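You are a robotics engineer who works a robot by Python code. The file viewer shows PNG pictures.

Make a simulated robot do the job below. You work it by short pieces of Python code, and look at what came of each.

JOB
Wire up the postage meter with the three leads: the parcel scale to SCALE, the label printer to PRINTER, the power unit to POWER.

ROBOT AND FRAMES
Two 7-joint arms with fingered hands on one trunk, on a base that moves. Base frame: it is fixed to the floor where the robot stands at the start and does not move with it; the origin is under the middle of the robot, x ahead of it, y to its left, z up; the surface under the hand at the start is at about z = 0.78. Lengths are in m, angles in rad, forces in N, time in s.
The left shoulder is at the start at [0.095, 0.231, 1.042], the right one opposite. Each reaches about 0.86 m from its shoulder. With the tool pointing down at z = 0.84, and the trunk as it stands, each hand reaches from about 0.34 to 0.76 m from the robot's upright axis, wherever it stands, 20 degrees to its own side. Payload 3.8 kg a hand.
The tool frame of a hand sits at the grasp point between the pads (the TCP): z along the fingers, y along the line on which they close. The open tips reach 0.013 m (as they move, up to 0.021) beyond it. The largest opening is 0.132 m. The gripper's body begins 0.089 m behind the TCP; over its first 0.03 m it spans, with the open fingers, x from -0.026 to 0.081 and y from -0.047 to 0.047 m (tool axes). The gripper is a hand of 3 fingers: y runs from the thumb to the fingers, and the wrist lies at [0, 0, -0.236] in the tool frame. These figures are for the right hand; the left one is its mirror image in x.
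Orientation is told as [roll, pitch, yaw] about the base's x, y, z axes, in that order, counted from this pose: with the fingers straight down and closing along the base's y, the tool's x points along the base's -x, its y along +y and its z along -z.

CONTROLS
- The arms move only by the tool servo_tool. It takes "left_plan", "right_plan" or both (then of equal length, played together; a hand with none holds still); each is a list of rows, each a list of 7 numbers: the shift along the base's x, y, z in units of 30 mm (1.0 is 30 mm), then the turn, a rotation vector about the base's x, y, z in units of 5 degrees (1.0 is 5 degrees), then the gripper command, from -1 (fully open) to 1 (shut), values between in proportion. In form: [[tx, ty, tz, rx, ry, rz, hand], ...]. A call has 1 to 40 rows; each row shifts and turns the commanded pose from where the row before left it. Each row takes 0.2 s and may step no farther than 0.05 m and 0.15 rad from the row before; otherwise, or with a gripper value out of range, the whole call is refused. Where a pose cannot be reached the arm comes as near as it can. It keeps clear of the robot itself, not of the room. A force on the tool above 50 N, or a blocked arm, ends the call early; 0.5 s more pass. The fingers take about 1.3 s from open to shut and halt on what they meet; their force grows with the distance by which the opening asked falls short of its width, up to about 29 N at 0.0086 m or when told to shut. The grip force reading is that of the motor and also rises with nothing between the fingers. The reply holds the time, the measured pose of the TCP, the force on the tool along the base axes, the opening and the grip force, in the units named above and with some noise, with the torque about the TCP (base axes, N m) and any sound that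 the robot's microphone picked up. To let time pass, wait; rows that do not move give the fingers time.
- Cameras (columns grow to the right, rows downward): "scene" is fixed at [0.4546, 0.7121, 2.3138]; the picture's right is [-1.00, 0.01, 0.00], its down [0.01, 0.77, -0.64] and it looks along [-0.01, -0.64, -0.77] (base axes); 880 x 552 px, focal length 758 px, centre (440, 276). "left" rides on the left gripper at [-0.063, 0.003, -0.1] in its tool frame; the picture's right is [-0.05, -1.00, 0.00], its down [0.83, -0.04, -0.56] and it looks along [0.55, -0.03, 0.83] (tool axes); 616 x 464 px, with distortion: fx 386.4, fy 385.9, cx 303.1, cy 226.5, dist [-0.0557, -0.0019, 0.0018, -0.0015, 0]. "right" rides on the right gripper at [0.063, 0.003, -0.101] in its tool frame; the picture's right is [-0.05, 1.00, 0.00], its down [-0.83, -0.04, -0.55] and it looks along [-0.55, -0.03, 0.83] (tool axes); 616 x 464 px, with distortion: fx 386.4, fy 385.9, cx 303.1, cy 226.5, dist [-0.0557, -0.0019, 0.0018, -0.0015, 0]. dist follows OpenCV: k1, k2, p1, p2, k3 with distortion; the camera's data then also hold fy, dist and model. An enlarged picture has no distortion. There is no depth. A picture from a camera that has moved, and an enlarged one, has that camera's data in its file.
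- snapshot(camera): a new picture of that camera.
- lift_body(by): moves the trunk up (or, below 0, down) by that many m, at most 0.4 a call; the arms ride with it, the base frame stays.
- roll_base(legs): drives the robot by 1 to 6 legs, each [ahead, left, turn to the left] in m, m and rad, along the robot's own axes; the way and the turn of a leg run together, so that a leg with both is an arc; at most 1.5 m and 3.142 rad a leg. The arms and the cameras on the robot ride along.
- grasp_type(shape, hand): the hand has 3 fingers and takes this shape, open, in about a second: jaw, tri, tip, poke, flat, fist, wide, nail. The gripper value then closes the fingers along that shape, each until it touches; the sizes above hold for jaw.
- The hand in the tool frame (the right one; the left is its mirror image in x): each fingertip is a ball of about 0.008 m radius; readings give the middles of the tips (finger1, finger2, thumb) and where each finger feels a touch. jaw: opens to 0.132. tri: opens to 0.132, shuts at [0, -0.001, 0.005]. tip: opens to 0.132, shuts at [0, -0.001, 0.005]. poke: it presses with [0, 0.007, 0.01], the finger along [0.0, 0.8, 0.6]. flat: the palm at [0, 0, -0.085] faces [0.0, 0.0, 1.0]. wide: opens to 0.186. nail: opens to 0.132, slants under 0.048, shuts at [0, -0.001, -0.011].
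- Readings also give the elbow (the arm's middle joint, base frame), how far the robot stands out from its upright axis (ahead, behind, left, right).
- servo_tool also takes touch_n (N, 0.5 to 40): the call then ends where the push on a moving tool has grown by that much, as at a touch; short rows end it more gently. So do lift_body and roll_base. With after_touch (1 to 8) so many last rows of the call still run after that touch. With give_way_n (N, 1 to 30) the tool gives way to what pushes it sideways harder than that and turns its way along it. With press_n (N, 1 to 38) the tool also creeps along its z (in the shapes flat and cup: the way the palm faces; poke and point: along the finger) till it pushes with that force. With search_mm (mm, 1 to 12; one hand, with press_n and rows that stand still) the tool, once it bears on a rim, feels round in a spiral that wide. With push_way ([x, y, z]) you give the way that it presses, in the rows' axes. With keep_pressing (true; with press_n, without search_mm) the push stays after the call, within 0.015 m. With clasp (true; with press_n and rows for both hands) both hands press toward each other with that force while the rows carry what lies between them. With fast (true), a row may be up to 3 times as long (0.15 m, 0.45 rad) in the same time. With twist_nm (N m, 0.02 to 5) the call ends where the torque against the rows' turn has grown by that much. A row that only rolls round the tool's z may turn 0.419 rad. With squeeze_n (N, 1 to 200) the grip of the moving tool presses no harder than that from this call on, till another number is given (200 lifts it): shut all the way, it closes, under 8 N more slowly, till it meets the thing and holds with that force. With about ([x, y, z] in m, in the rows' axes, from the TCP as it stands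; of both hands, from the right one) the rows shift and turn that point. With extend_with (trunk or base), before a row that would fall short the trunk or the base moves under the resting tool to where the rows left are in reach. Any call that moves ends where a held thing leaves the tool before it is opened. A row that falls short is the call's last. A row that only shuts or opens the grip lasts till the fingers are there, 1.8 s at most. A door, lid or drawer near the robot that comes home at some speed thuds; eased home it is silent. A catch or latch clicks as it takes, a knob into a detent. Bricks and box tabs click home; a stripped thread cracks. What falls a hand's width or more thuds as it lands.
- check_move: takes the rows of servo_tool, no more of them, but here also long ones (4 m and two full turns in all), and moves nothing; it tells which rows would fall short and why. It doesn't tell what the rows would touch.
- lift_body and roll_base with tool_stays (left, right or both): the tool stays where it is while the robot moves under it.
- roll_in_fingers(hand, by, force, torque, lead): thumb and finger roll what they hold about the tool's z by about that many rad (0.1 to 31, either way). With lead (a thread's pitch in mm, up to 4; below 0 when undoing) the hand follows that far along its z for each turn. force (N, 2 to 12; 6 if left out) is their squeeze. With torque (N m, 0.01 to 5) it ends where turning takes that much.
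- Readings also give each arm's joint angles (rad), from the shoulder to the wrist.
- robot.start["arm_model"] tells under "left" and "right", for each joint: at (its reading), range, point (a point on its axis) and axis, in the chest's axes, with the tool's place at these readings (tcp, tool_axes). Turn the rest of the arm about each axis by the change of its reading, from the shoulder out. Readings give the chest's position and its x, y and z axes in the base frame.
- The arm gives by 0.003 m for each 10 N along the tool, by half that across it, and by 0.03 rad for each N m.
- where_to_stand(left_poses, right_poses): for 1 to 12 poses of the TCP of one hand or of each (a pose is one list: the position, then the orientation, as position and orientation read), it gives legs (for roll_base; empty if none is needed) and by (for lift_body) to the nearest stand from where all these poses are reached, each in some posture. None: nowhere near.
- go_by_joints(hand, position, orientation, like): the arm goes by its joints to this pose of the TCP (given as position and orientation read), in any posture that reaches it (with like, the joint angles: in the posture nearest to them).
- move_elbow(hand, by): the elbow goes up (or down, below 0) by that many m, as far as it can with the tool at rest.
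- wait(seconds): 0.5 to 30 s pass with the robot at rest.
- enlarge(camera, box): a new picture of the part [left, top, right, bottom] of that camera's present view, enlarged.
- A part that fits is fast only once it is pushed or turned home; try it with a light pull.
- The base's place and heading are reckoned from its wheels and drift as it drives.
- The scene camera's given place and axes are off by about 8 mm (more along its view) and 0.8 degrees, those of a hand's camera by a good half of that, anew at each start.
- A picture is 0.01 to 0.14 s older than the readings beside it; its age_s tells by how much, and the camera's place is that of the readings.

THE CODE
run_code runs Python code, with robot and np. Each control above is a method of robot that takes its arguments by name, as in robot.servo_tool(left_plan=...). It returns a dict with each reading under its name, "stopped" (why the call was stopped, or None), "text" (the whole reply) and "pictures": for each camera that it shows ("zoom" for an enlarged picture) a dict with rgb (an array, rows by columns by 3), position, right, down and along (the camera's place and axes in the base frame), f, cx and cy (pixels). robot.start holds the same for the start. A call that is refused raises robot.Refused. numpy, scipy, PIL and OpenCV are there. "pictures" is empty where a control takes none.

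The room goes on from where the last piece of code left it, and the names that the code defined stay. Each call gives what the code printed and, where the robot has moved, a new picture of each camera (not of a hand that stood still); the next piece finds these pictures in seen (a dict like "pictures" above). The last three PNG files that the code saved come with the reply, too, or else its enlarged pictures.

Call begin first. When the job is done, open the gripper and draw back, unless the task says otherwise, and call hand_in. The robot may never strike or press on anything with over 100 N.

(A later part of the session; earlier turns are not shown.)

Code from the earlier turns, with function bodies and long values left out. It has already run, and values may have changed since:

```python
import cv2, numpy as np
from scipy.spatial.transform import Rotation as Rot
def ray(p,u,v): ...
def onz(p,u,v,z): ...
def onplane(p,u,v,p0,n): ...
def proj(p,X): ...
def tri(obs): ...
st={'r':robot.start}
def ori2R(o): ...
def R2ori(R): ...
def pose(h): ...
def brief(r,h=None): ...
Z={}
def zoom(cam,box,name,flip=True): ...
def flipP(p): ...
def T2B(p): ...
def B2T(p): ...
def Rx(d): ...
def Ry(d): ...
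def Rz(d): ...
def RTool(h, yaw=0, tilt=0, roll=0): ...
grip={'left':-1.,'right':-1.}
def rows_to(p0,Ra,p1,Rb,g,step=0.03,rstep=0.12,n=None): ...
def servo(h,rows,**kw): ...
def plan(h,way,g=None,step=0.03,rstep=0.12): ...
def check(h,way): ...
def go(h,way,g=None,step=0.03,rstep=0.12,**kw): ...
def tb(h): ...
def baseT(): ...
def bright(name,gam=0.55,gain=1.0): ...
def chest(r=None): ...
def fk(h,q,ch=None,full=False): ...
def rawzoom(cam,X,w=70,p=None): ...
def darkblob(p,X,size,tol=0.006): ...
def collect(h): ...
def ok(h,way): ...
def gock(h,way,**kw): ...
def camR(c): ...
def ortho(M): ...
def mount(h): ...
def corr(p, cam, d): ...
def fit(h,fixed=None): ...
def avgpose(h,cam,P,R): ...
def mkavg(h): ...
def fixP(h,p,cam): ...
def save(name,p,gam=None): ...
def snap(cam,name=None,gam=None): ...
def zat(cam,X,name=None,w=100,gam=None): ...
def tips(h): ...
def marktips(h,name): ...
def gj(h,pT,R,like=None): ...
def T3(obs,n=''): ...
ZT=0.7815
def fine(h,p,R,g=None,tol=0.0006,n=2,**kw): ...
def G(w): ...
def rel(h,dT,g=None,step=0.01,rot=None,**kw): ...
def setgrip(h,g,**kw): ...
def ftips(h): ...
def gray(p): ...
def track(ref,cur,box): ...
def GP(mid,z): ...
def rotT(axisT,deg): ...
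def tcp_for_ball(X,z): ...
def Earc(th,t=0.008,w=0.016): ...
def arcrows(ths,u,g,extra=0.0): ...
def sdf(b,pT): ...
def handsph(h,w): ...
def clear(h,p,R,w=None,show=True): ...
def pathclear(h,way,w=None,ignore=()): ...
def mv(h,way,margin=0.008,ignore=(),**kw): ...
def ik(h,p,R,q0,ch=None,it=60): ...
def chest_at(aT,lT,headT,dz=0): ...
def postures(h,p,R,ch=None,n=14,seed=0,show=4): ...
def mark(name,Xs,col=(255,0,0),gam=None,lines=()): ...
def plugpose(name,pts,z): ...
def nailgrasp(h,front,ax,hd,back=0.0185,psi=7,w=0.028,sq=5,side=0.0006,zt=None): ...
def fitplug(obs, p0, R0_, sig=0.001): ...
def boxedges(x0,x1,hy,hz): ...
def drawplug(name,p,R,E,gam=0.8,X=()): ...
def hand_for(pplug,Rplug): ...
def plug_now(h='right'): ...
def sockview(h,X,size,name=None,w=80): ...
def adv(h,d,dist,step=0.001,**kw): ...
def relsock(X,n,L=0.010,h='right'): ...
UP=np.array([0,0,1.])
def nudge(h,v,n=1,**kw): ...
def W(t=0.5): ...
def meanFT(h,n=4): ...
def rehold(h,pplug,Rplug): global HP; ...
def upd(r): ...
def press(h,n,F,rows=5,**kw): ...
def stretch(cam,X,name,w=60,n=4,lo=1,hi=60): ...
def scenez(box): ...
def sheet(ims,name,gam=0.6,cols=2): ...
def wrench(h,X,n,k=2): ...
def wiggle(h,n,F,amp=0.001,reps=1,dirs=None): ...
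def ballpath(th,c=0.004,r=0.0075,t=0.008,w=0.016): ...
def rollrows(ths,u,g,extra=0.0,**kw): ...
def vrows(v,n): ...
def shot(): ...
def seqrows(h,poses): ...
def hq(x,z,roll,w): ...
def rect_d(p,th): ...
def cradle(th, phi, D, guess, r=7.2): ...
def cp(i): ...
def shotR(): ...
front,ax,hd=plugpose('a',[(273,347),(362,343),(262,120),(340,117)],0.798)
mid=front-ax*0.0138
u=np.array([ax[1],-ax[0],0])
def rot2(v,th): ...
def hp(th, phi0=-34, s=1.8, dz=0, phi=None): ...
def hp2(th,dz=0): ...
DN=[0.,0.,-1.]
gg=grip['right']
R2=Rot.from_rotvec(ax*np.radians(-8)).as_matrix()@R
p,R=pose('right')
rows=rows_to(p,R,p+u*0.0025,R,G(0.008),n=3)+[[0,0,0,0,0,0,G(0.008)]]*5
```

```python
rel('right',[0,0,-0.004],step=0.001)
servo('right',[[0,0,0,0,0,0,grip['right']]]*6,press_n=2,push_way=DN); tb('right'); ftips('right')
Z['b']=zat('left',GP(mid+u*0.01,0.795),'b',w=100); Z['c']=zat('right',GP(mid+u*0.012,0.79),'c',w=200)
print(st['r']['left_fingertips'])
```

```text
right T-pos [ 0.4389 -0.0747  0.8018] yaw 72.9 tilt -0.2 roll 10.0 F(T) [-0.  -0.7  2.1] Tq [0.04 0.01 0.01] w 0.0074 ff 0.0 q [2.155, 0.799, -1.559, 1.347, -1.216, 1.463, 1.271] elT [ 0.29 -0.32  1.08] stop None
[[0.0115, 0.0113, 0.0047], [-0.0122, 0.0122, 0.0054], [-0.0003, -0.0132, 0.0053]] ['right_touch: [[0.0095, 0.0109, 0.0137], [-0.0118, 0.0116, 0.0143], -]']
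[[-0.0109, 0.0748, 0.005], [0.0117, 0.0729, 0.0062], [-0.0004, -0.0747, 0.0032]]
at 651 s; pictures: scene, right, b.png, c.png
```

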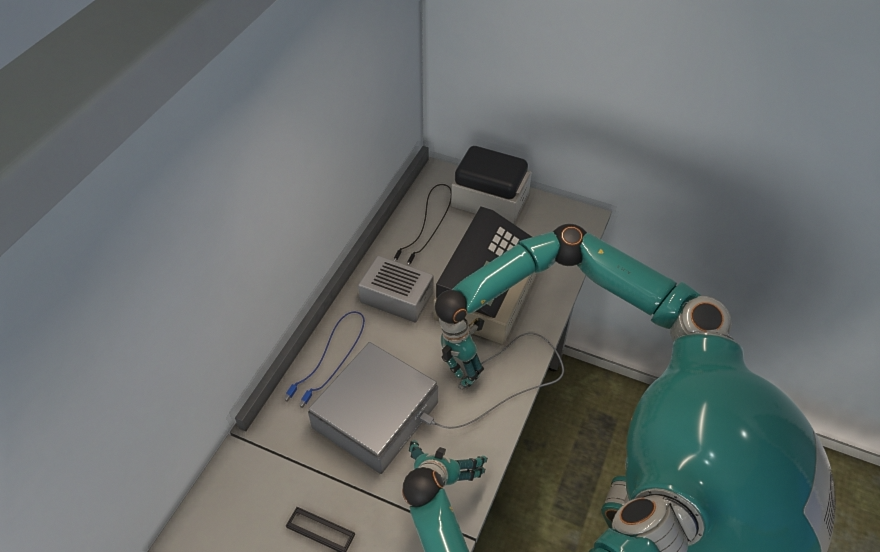

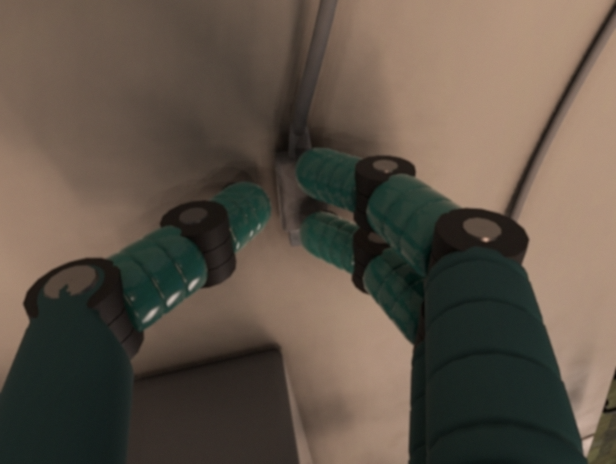

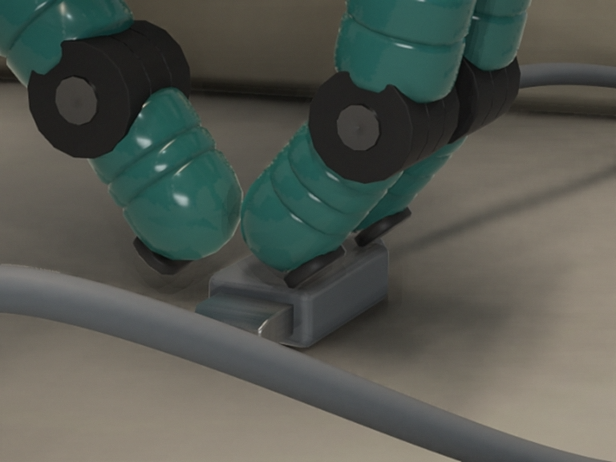

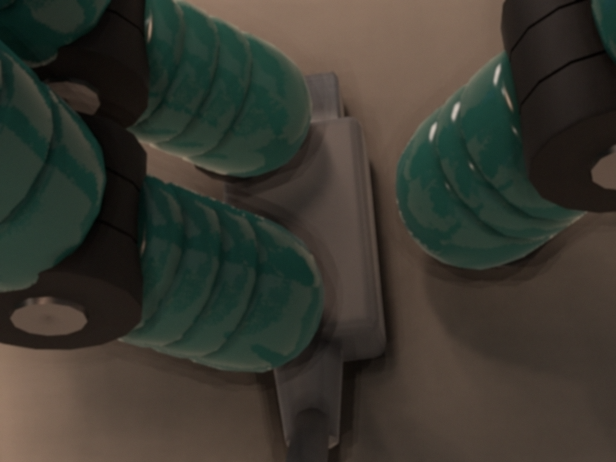

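```python
fr_r=onz(Z['c'],362,120,ZT+0.0084); re_r=onz(Z['c'],384,330,ZT+0.0084)
ax2=(fr_r-re_r)/np.linalg.norm(fr_r-re_r); print('right edge',B2T(fr_r),B2T(re_r),np.degrees(np.arctan2(*B2T(ax2)[[1,0]])))
front=fr_r-u*0.0082
p,R=pose('right'); tips=[p+R@np.array(t) for t in st['r']['right_fingertips']]
for t in tips: print('tip rel front (fwd,right,up)',np.array([(t-front)@ax,(t-front)@u,t[2]-ZT]).round(4))
C=p+R@np.array([-0.0118,0.0116,0.0143]); Q=Rot.from_rotvec(-u*np.radians(12)).as_matrix()
gg=grip['right']
p1=C+Q@(p-C)+UP*0.0012; p2=p1-ax*0.016+u*0.003
rows=rows_to(p,R,p1,Q@R,gg,n=5)+rows_to(p1,Q@R,p2,Q@R,gg,n=10)
servo('right',rows); tb('right'); ftips('right')
servo('right',[[0,0,0,0,0,0,grip['right']]]*5,press_n=1.5,push_way=DN); tb('right'); ftips('right')
Z['b']=zat('left',GP(mid+u*0.01,0.795),'b',w=100); Z['c']=zat('right',GP(mid+u*0.012,0.79),'c',w=200)
```

```text
right edge [ 0.442  -0.0595  0.7899] [ 0.4343 -0.085   0.7899] 73.24147316153724
tip rel front (fwd,right,up) [-0.0269 -0.0023  0.0177]
tip rel front (fwd,right,up) [-0.0032 -0.0033  0.017 ]
tip rel front (fwd,right,up) [-0.0152  0.0217  0.0128]
right T-pos [ 0.4381 -0.0864  0.8039] yaw 72.9 tilt -11.9 roll 10.0 F(T) [-0.7  0.8  1.9] Tq [ 0.08 -0.01 -0.04] w 0.0067 ff 0.1 q [2.199, 0.682, -1.621, 1.201, -1.222, 1.637, 1.271] elT [ 0.3  -0.27  1.08] stop None
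[[0.0115, 0.0113, 0.0047], [-0.0122, 0.0122, 0.0054], [-0.0003, -0.0132, 0.0053]] ['right_touch: [-, [-0.016, 0.0099, 0.0137], -]']
right T-pos [ 0.438  -0.0866  0.8036] yaw 72.9 tilt -12.0 roll 9.9 F(T) [-0.1 -1.   1.6] Tq [ 0.02 -0.   -0.02] w 0.0076 ff 0.1 q [2.199, 0.681, -1.621, 1.201, -1.222, 1.637, 1.271] elT [ 0.3  -0.27  1.08] stop None
[[0.0115, 0.0113, 0.0047], [-0.0122, 0.0122, 0.0054], [-0.0003, -0.0132, 0.0053]] ['right_touch: [-, [-0.0159, 0.0112, 0.0142], -]']
at 656 s; pictures: scene, right, b.png, c.png
```

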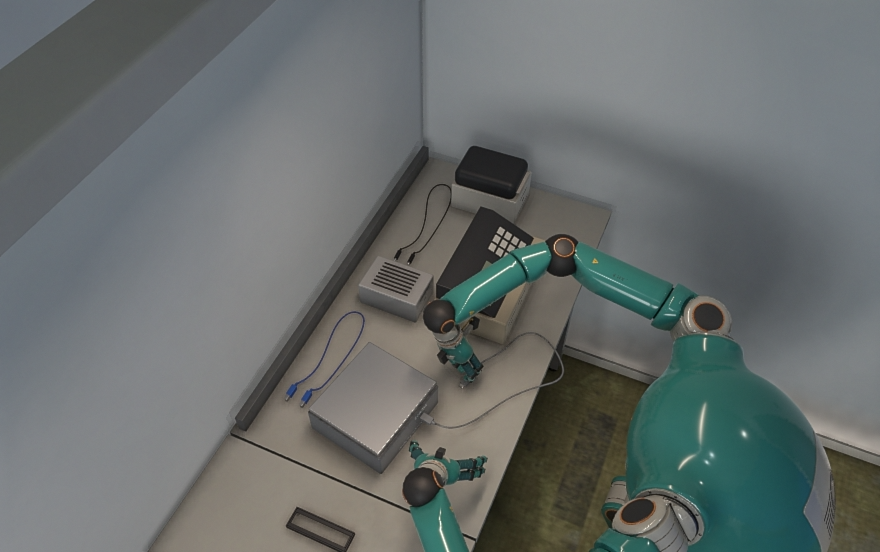

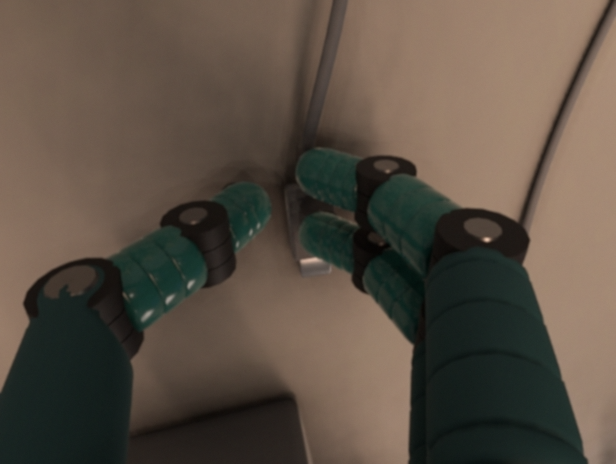

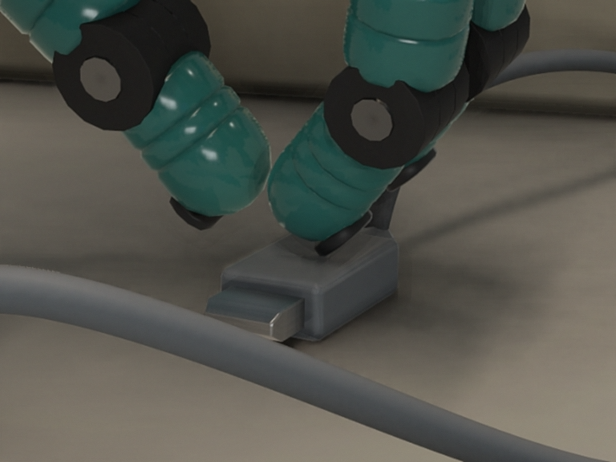

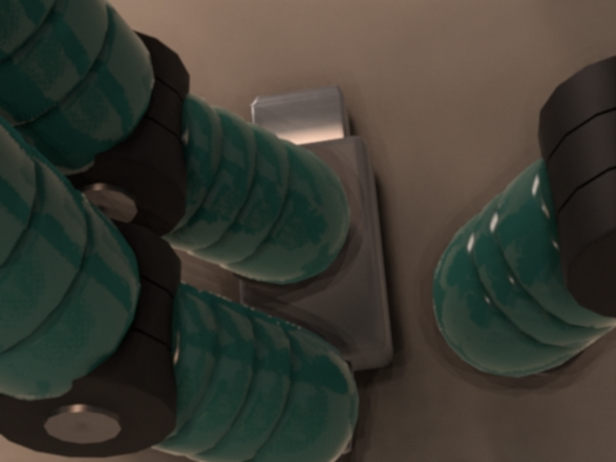

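```python
fr_r=onz(Z['c'],366,139,ZT+0.0084); re_r=onz(Z['c'],390,345,ZT+0.0084)
ax=(fr_r-re_r)/np.linalg.norm(fr_r-re_r); u=np.array([ax[1],-ax[0],0]); hd=np.degrees(np.arctan2(*B2T(ax)[[1,0]])); print('right edge',B2T(fr_r),B2T(re_r),hd)
front=fr_r-u*0.0082
def tiprel(h):
    p,R=pose(h)
    for t in st['r'][h+'_fingertips']:
        t=p+R@np.array(t); print(h,'tip rel front (fwd,right,up)',np.array([(t-front)@ax,(t-front)@u,t[2]-ZT]).round(4))
tiprel('right')
def mutual(pl,Rl,wl,pr,Rr_,wr):
    A,ra,na=handsph('left',wl); B,rb,nb=handsph('right',wr)
    A=A@Rl.T+pl; B=B@Rr_.T+pr
    D=np.linalg.norm(A[:,None]-B[None],axis=2)-ra[:,None]-rb[None]
    out={}
    for i,j in zip(*np.unravel_index(np.argsort(D,axis=None)[:400],D.shape)):
        out.setdefault((na[i],nb[j]),round(float(D[i,j]),4))
    return list(out.items())[:5]
TH_L=np.array([-0.0004,-0.0747,0.0032])
def lpose(ball,yaw,tilt,roll):
    R=RTool('left',yaw,tilt,roll); return ball-R@TH_L,R
ball=GP(front-ax*0.001+u*0.002,ZT+0.0084+0.0078)
Rg=RTool('right',hd+7,0); pg=GP(front-ax*0.0185,ZT+0.001)
for yaw,tilt,roll in [(-85,40,-10),(-85,40,10),(-70,35,10),(-70,35,-10),(-60,35,-10),(-100,35,-10)]:
    p,R=lpose(ball,yaw,tilt,roll); print(yaw,tilt,roll,B2T(p),'cam',B2T(p+R@np.array([-0.066,0,-0.106]))); clear('left',p,R,0.132)
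    print('  now',mutual(p,R,0.132,*pose('right'),0.007)); print('  grasp',mutual(p,R,0.132,pg+UP*0.011,Rg,0.02))
```

```text
right edge [ 0.4419 -0.0624  0.7899] [ 0.4346 -0.0873  0.7899] 73.51676803382136
right tip rel front (fwd,right,up) [-0.0361 -0.0008  0.0219]
right tip rel front (fwd,right,up) [-0.013  -0.0016  0.0164]
right tip rel front (fwd,right,up) [-0.0258  0.0234  0.0147]
-85 40 -10 [ 0.3621 -0.0579  0.8103] cam [0.3702 0.0609 0.8479]
left clear [(0.0072, 'table', 'tip'), (0.0368, 'scale', 'prox'), (0.1332, 'meter', 'tip')]
  now [(('tip', 'tip'), -0.0051), (('mid', 'tip'), 0.0035), (('mid', 'mid'), 0.0061), (('tip', 'mid'), 0.0084), (('prox', 'prox'), 0.01)]
  grasp [(('tip', 'tip'), 0.0068), (('mid', 'tip'), 0.0152), (('box', 'box'), 0.0177), (('body', 'box'), 0.0179), (('box', 'ring'), 0.0187)]
-85 40 10 [ 0.3625 -0.0746  0.7904] cam [0.3339 0.041  0.828 ]
left clear [(-0.0189, 'table', 'tip'), (0.0495, 'scale', 'prox'), (0.1281, 'meter', 'tip')]
  now [(('tip', 'tip'), -0.0048), (('mid', 'mid'), 0.0002), (('mid', 'tip'), 0.0002), (('prox', 'prox'), 0.0014), (('prox', 'mid'), 0.0023)]
  grasp [(('tip', 'tip'), 0.0063), (('prox', 'prox'), 0.0088), (('mid', 'tip'), 0.0114), (('prox', 'mid'), 0.0122), (('mid', 'mid'), 0.0161)]
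-70 35 10 [ 0.3681 -0.0925  0.7899] cam [0.3118 0.0083 0.8375]
left clear [(-0.0211, 'table', 'tip'), (0.0579, 'scale', 'mid'), (0.0931, 'meter', 'tip')]
  now [(('prox', 'prox'), -0.0089), (('prox', 'mid'), -0.0074), (('mid', 'mid'), -0.0056), (('tip', 'tip'), -0.0045), (('mid', 'tip'), -0.0027)]
  grasp [(('prox', 'prox'), -0.0062), (('prox', 'mid'), -0.0008), (('tip', 'tip'), 0.0062), (('mid', 'tip'), 0.0101), (('mid', 'prox'), 0.0107)]
-70 35 -10 [ 0.3641 -0.0781  0.8111] cam [0.3424 0.0352 0.8588]
left clear [(0.0071, 'table', 'tip'), (0.044, 'scale', 'prox'), (0.1202, 'meter', 'tip')]
  now [(('tip', 'tip'), -0.005), (('prox', 'prox'), -0.0012), (('prox', 'mid'), 0.0003), (('mid', 'tip'), 0.0017), (('mid', 'mid'), 0.0032)]
  grasp [(('box', 'ring'), 0.0045), (('tip', 'tip'), 0.0065), (('prox', 'prox'), 0.008), (('box', 'body'), 0.0104), (('mid', 'tip'), 0.0139)]
-60 35 -10 [ 0.368  -0.0903  0.8111] cam [0.327  0.0175 0.8588]
left clear [(0.0071, 'table', 'tip'), (0.0479, 'scale', 'prox'), (0.0963, 'meter', 'tip')]
  now [(('prox', 'prox'), -0.0064), (('prox', 'mid'), -0.0049), (('tip', 'tip'), -0.0049), (('mid', 'tip'), 0.0007), (('mid', 'mid'), 0.001)]
  grasp [(('prox', 'prox'), 0.0011), (('box', 'ring'), 0.0014), (('tip', 'tip'), 0.0063), (('box', 'body'), 0.0064), (('body', 'body'), 0.0098)]
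-100 35 -10 [ 0.3654 -0.0401  0.8111] cam [0.4033 0.0689 0.8588]
left clear [(0.0071, 'table', 'tip'), (0.0301, 'scale', 'body'), (0.1336, 'meter', 'tip')]
  now [(('tip', 'tip'), -0.0049), (('mid', 'tip'), 0.0038), (('mid', 'mid'), 0.0071), (('tip', 'mid'), 0.009), (('prox', 'prox'), 0.0108)]
  grasp [(('body', 'box'), 0.0057), (('box', 'box'), 0.0067), (('tip', 'tip'), 0.0069), (('ring', 'box'), 0.0116), (('box', 'ring'), 0.0126)]
at 656 s; pictures: none, as the robot has not moved
```

```python
gg=grip['right']
nudge('right',UP*0.002,n=2); nudge('right',-ax*0.007+u*0.001,n=6); nudge('right',-UP*0.0015,n=2)
servo('right',[[0,0,0,0,0,0,gg]]*5,press_n=1.5,push_way=DN); tb('right'); ftips('right')
Z['c']=zat('right',GP(front-ax*0.01,0.79),'c',w=200); tiprel('right')
p,R=lpose(ball,-85,40,-10)
p0,R0_=pose('left')
mv('left',[(p0+T2B([-0.02,0,0.03]),R0_),(p+T2B([0,0.06,0.05]),R),(p+ax*0.02+UP*0.015,R)],step=0.02,margin=0.005)
tb('right'); tiprel('left')
Z['d']=zat('right',GP(front-ax*0.0,0.79),'d',w=250); Z['l']=snap('left','l')
```

```text
right T-pos [ 0.4378 -0.0924  0.8042] yaw 72.9 tilt -12.0 roll 9.8 F(T) [-0.3  0.3  3.4] Tq [0.06 0.03 0.01] w 0.0076 ff 0.1 q [2.196, 0.702, -1.621, 1.222, -1.223, 1.635, 1.269] elT [ 0.3  -0.28  1.08] stop None
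[[0.0115, 0.0113, 0.0047], [-0.0122, 0.0122, 0.0054], [-0.0003, -0.0132, 0.0053]] ['right_touch: [-, [-0.0159, 0.0106, 0.0125], -]']
right tip rel front (fwd,right,up) [-0.0417  0.0007  0.0224]
right tip rel front (fwd,right,up) [-0.0186 -0.      0.017 ]
right tip rel front (fwd,right,up) [-0.0314  0.0249  0.0153]
left path [(0.0175, 'scale', 'prox'), (0.0222, 'table', 'tip'), (0.1525, 'meter', 'tip')]
left T-pos [ 0.3683 -0.0386  0.823 ] yaw -84.8 tilt 40.0 roll -10.1 F(T) [ 0.5 -0.4  0.6] Tq [-0.    0.01  0.01] w 0.1313 ff 0.1 q [1.646, 0.918, -0.955, 1.794, -1.358, 1.129, 1.152] elT [0.26 0.38 0.96] stop None
right T-pos [ 0.4379 -0.0922  0.8046] yaw 72.9 tilt -12.0 roll 9.8 F(T) [ 0.2 -0.   2.3] Tq [ 0.04 -0.    0.02] w 0.007 ff 0.0 q [2.197, 0.702, -1.621, 1.222, -1.223, 1.635, 1.269] elT [ 0.3  -0.28  1.08] stop None
left tip rel front (fwd,right,up) [-0.0129 -0.1434  0.0408]
left tip rel front (fwd,right,up) [-0.0293 -0.1351  0.0542]
left tip rel front (fwd,right,up) [0.0194 0.0025 0.0288]
at 663 s; pictures: scene, right, left, c.png, d.png, l.png
```

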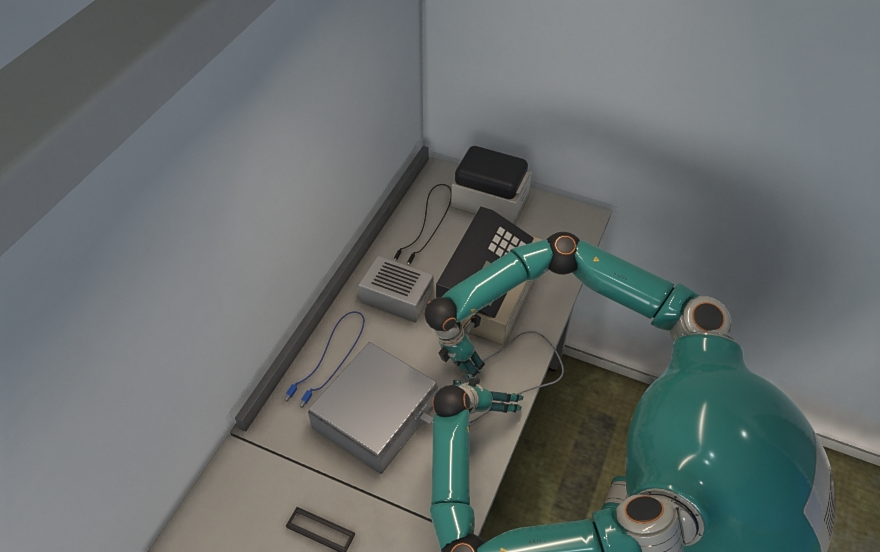

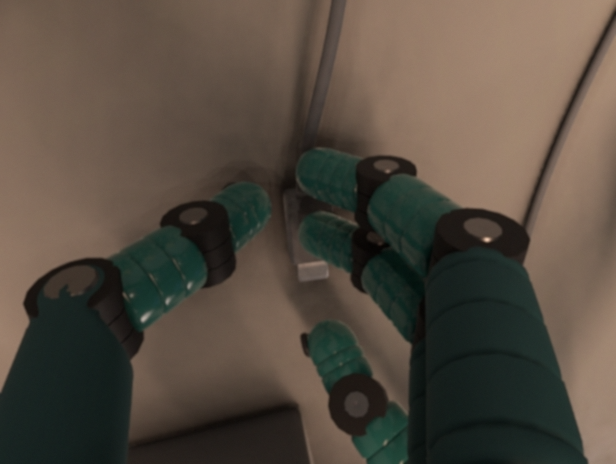

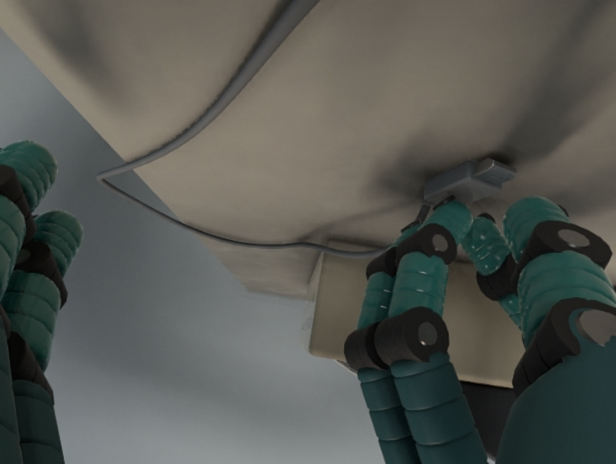

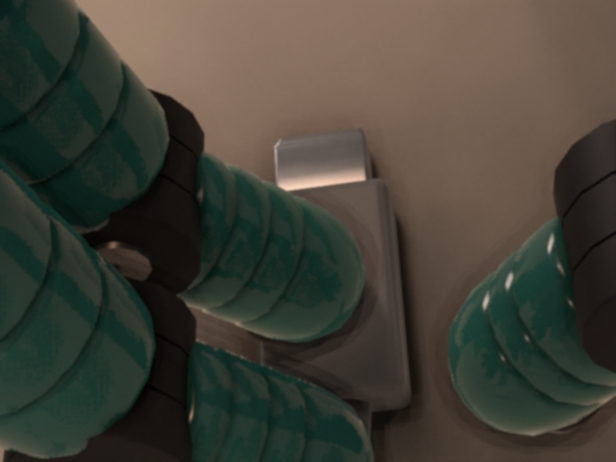

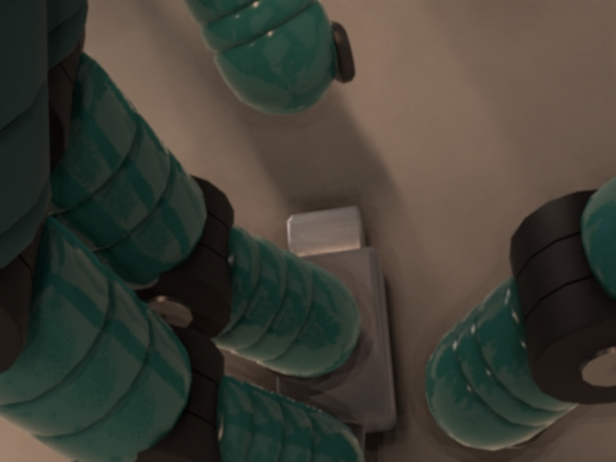

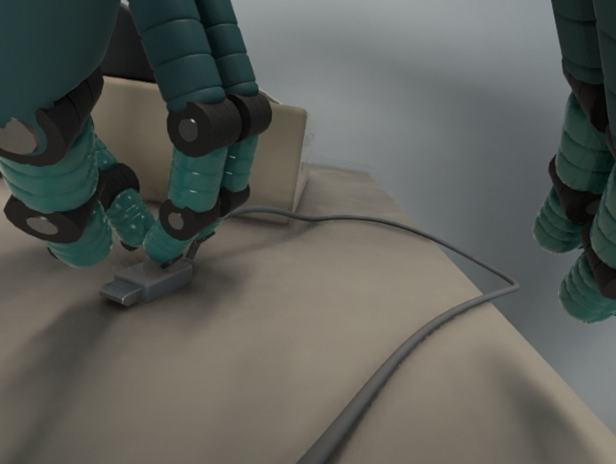

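```python
fr_r=onz(Z['c'],386,181,ZT+0.0084); re_r=onz(Z['c'],411,388,ZT+0.0084)
ax=(fr_r-re_r)/np.linalg.norm(fr_r-re_r); u=np.array([ax[1],-ax[0],0]); hd=np.degrees(np.arctan2(*B2T(ax)[[1,0]])); print('right edge',B2T(fr_r),B2T(re_r),hd)
front=fr_r-u*0.0082; tiprel('right')
ball=GP(front-ax*0.0005+u*0.003,ZT+0.0084+0.0078)
p,R=lpose(ball,-85,40,-10)
go('left',[(p+ax*0.002+UP*0.005,R)],step=0.004); tiprel('left'); tb('left')
Z['d']=zat('right',GP(front-ax*0.0,0.79),'d',w=200); Z['e']=zat('left',GP(front,0.795),'e',w=200)
```

```text
right edge [ 0.4423 -0.0676  0.7899] [ 0.4349 -0.0928  0.7899] 73.55693573209236
right tip rel front (fwd,right,up) [-0.0365 -0.0012  0.0228]
right tip rel front (fwd,right,up) [-0.0135 -0.0019  0.0174]
right tip rel front (fwd,right,up) [-0.0263  0.023   0.0157]
left tip rel front (fwd,right,up) [-0.0319 -0.1444  0.0359]
left tip rel front (fwd,right,up) [-0.0483 -0.1362  0.0493]
left tip rel front (fwd,right,up) [0.0004 0.0014 0.0241]
left T-pos [ 0.3623 -0.0618  0.8182] yaw -84.8 tilt 40.0 roll -10.0 F(T) [-0.3 -0.5 -0.2] Tq [ 0.03 -0.01  0.06] w 0.1313 ff 0.1 q [1.662, 0.86, -0.983, 1.784, -1.405, 1.107, 1.196] elT [0.26 0.36 0.95] stop None
at 665 s; pictures: scene, left, d.png, e.png
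```

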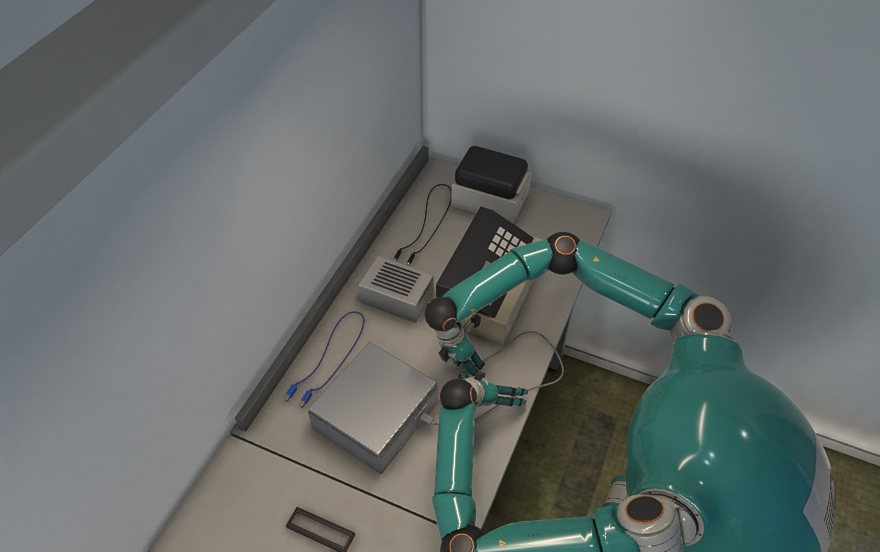

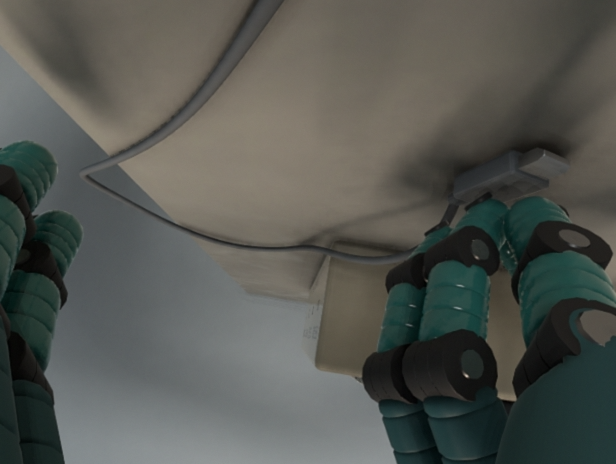

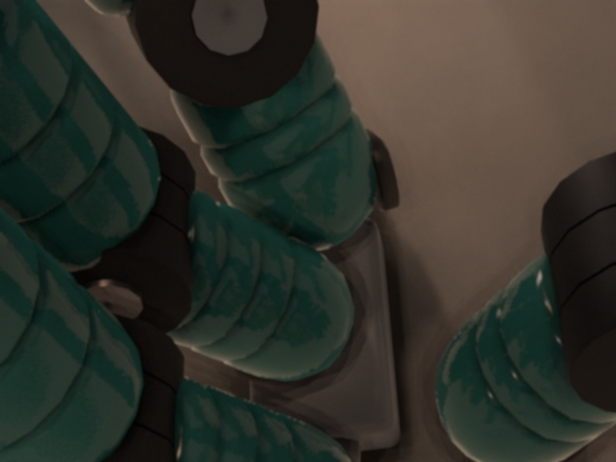

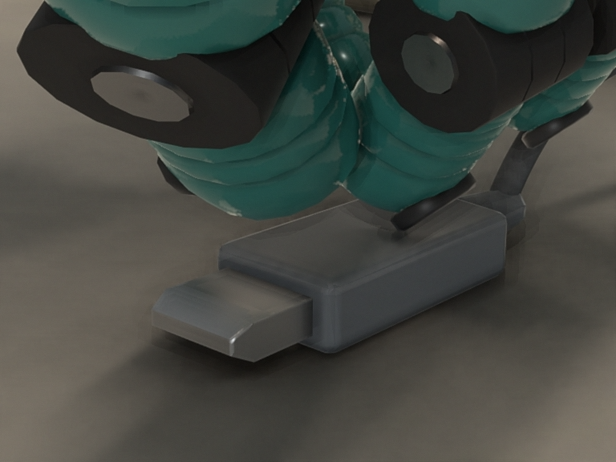

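```python
nudge('left',ax*0.0015+u*0.003,n=2)
rel('left',[0,0,-0.005],step=0.001); tiprel('left')
servo('left',[[0,0,0,0,0,0,grip['left']]]*8,press_n=1.5,push_way=DN); tb('left'); ftips('left'); tiprel('left'); tb('right')
Z['d']=zat('right',GP(front-ax*0.0,0.79),'d',w=200); Z['e']=zat('left',GP(front,0.795),'e',w=200)
```

```text
left tip rel front (fwd,right,up) [-0.03   -0.1419  0.0292]
left tip rel front (fwd,right,up) [-0.0464 -0.1337  0.0426]
left tip rel front (fwd,right,up) [0.0021 0.004  0.0172]
left T-pos [ 0.3664 -0.0608  0.81  ] yaw -85.1 tilt 40.2 roll -10.0 F(T) [ 0.4 -0.1  1.5] Tq [-0.   -0.13 -0.02] w 0.1313 ff 0.1 q [1.651, 0.857, -0.986, 1.77, -1.41, 1.101, 1.176] elT [0.26 0.36 0.95] stop None
[[-0.0109, 0.0748, 0.005], [0.0117, 0.0729, 0.0062], [-0.0004, -0.0747, 0.0032]] ['left_touch: [-, -, [-0.004, -0.0756, 0.0096]]', 'right_touch: [-, [-0.0165, 0.0109, 0.0135], -]']
left tip rel front (fwd,right,up) [-0.0296 -0.1409  0.0276]
left tip rel front (fwd,right,up) [-0.046  -0.1327  0.041 ]
left tip rel front (fwd,right,up) [0.0022 0.0051 0.016 ]
right T-pos [ 0.4378 -0.0922  0.8045] yaw 72.9 tilt -12.0 roll 9.8 F(T) [ 0.1 -0.4  3.6] Tq [0.02 0.03 0.  ] w 0.0072 ff 0.1 q [2.197, 0.702, -1.621, 1.222, -1.223, 1.635, 1.269] elT [ 0.3  -0.28  1.08] stop None
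at 669 s; pictures: scene, left, d.png, e.png
```

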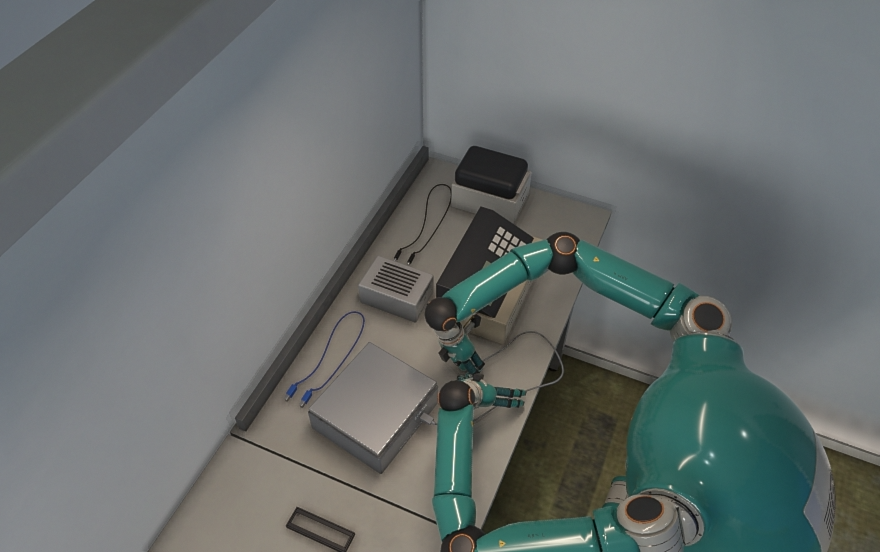

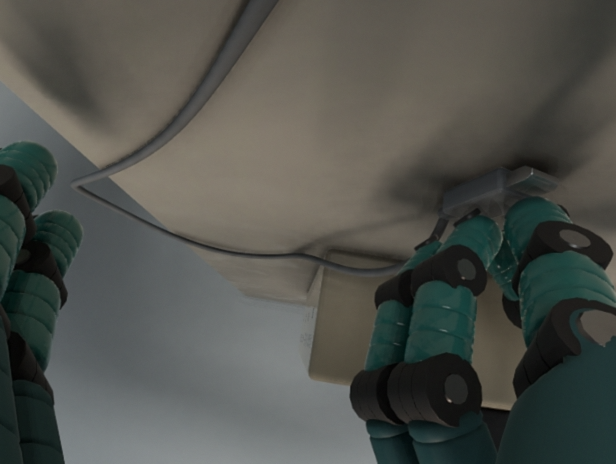

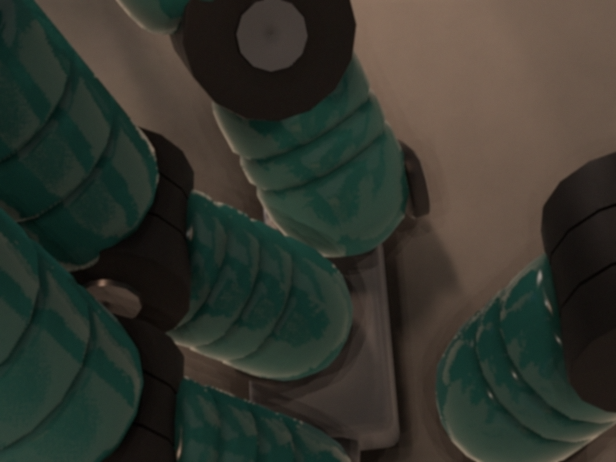

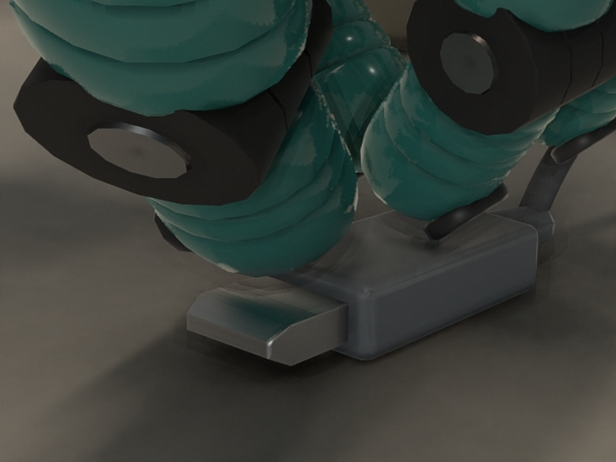

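```python
nudge('right',UP*0.008-ax*0.003,n=4); W(0.5); tb('left'); ftips('left')
Z['e']=zat('left',GP(front,0.795),'e',w=200)
Rg=RTool('right',hd+7,0); pg=GP(front-ax*0.035,ZT+0.05)
print(mutual(*pose('left'),0.132,pg,Rg,0.132)); clear('right',pg,Rg,0.132)
mv('right',[(pose('right')[0]+UP*0.015-ax*0.01,None),(pg,Rg)],step=0.008)
tb('left')
```

```text
left T-pos [ 0.3666 -0.0607  0.8102] yaw -84.9 tilt 40.2 roll -10.0 F(T) [0.2 0.2 2.1] Tq [-0.   -0.09  0.01] w 0.1313 ff 0.0 q [1.653, 0.857, -0.986, 1.77, -1.408, 1.103, 1.176] elT [0.27 0.36 0.95] stop None
[[-0.0109, 0.0748, 0.005], [0.0117, 0.0729, 0.0062], [-0.0003, -0.0753, 0.0037]] ['left_touch: [-, -, [-0.0045, -0.0761, 0.0093]]']
[(('box', 'box'), 0.0252), (('prox', 'prox'), 0.032), (('prox', 'mid'), 0.0335), (('box', 'body'), 0.0354), (('prox', 'tip'), 0.0376)]
right clear [(0.037, 'table', 'tip'), (0.0415, 'meter2', 'cam'), (0.0555, 'meter3', 'cam')]
right path [(0.0154, 'table', 'tip'), (0.0406, 'scale', 'box'), (0.0415, 'meter2', 'cam')]
right T-pos [ 0.4235 -0.1002  0.831 ] yaw 80.6 tilt -0.3 roll -0.1 F(T) [-0.1 -0.  -0.2] Tq [-0.01  0.03 -0.01] w 0.0075 ff 0.0 q [2.224, 0.951, -1.559, 1.644, -1.353, 1.424, 1.309] elT [ 0.27 -0.36  1.1 ] stop None
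left T-pos [ 0.3665 -0.0608  0.8102] yaw -84.9 tilt 40.2 roll -10.0 F(T) [ 0.5 -0.1  1. ] Tq [-0.02 -0.1   0.01] w 0.1313 ff 0.1 q [1.651, 0.857, -0.986, 1.77, -1.408, 1.103, 1.176] elT [0.27 0.36 0.95] stop None
at 673 s; pictures: scene, right, e.png
```

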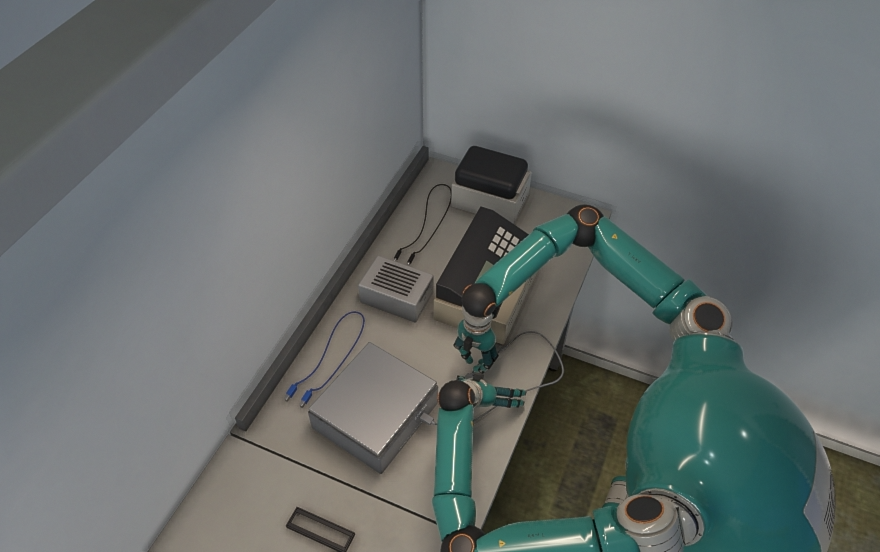

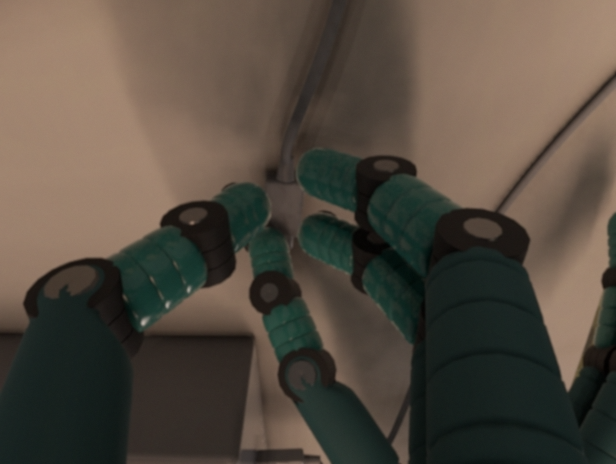

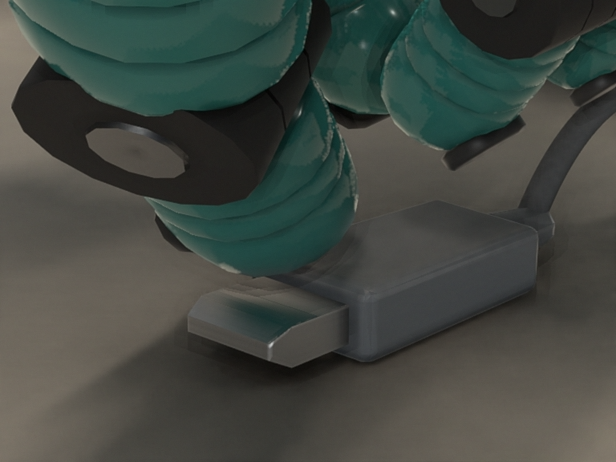

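```python
upd(robot.grasp_type(shape='nail',hand='right')); grip['right']=-1
setgrip('right',G(0.028),squeeze_n=5)
Z['a']=zat('right',GP(front-ax*0.014,0.79),'a',w=150)
tb('left')
```

```text
left T-pos [ 0.3665 -0.0608  0.8103] yaw -84.9 tilt 40.2 roll -10.0 F(T) [0.1 0.7 2. ] Tq [ 0.01 -0.14  0.03] w 0.132 ff 0.0 q [1.653, 0.857, -0.986, 1.77, -1.408, 1.103, 1.176] elT [0.27 0.36 0.95] stop None
at 676 s; pictures: scene, right, a.png
```

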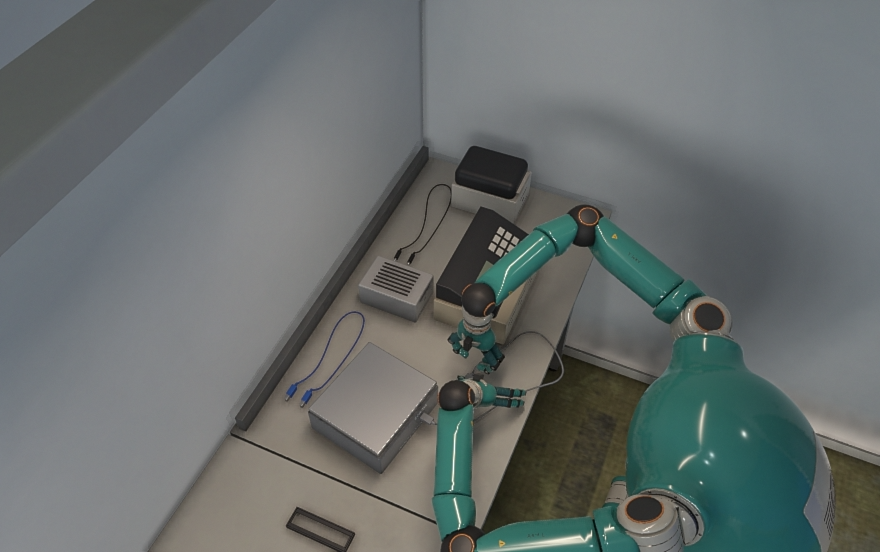

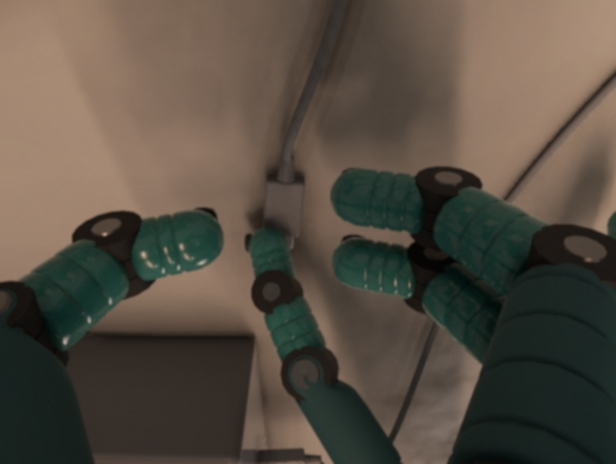

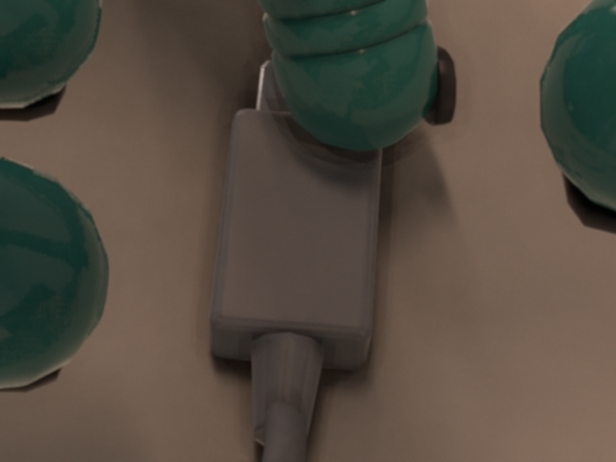

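```python
front,ax,hd=plugpose('a',[(211,320),(372,330),(234,110),(383,118)],ZT+0.0084)
u=np.array([ax[1],-ax[0],0])
nailgrasp('right',front,ax,hd)
tb('left')
Z['e']=zat('left',GP(front,0.795),'e',w=200); Z['a']=zat('right',GP(front-ax*0.014,0.79),'a',w=200)
```

```text
front [ 0.4342 -0.0643  0.7899] hd 72.2 len 0.0264 w 0.0164 0.0166
STOPPED stopped in row 12 (right hand): the force on the tool changed by as much as was asked; the commanded pose now lies on the row's line, as far along as the tool got
right T-pos [ 0.4291 -0.0835  0.7781] yaw 79.0 tilt 0.1 roll 0.5 F(T) [-0.1 -1.   0.7] Tq [ 0.01 -0.04  0.06] w 0.0278 ff 0.0 q [2.14, 0.871, -1.585, 1.585, -1.415, 1.346, 1.346] elT [ 0.29 -0.34  1.08] stop stopped in row 12 (right hand): the force on the tool changed by as much as was asked; the commanded pose now lies on the row's line, as far along as the tool got
[[0.0112, 0.0226, -0.011], [-0.0127, 0.0225, -0.011], [0.0, -0.0221, -0.0123]] ['left_touch: [-, -, [-0.0052, -0.0748, 0.0115]]']
right T-pos [ 0.4289 -0.0835  0.7778] yaw 79.0 tilt 0.1 roll 0.5 F(T) [-0.7 -0.3  2.7] Tq [0.02 0.04 0.02] w 0.0278 ff 0.1 q [2.14, 0.871, -1.585, 1.585, -1.417, 1.346, 1.346] elT [ 0.29 -0.34  1.08] stop None
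[[0.0112, 0.0226, -0.011], [-0.0127, 0.0225, -0.011], [0.0, -0.0221, -0.0123]] ['left_touch: [-, -, [-0.0056, -0.0751, 0.0111]]', 'right_touch: [[0.0124, 0.0174, -0.003], [-0.0104, 0.0172, -0.0034], [-0.0007, -0.0237, -0.0036]]']
right T-pos [ 0.4292 -0.0828  0.7761] yaw 79.0 tilt 0.1 roll 0.5 F(T) [-0.7 -0.1  2.5] Tq [-0.03 -0.03 -0.01] w 0.0137 ff 5.0 q [2.14, 0.869, -1.585, 1.587, -1.417, 1.344, 1.347] elT [ 0.29 -0.34  1.07] stop None
[[0.0115, 0.0125, -0.0111], [-0.0124, 0.013, -0.0104], [-0.0004, -0.0181, -0.0124]] ['left_touch: [-, -, [-0.0049, -0.0763, 0.0098]]', 'right_touch: [[0.0086, 0.0109, -0.0061], [-0.0109, 0.0066, -0.0072], [0.0003, -0.014, -0.0083]]']
left T-pos [ 0.3671 -0.0599  0.8106] yaw -84.8 tilt 40.2 roll -9.8 F(T) [-0.1  0.7  0.8] Tq [-0.   -0.02 -0.03] w 0.1308 ff 0.0 q [1.653, 0.859, -0.986, 1.772, -1.41, 1.101, 1.178] elT [0.26 0.36 0.95] stop None
at 684 s; pictures: scene, right, e.png, a.png
```

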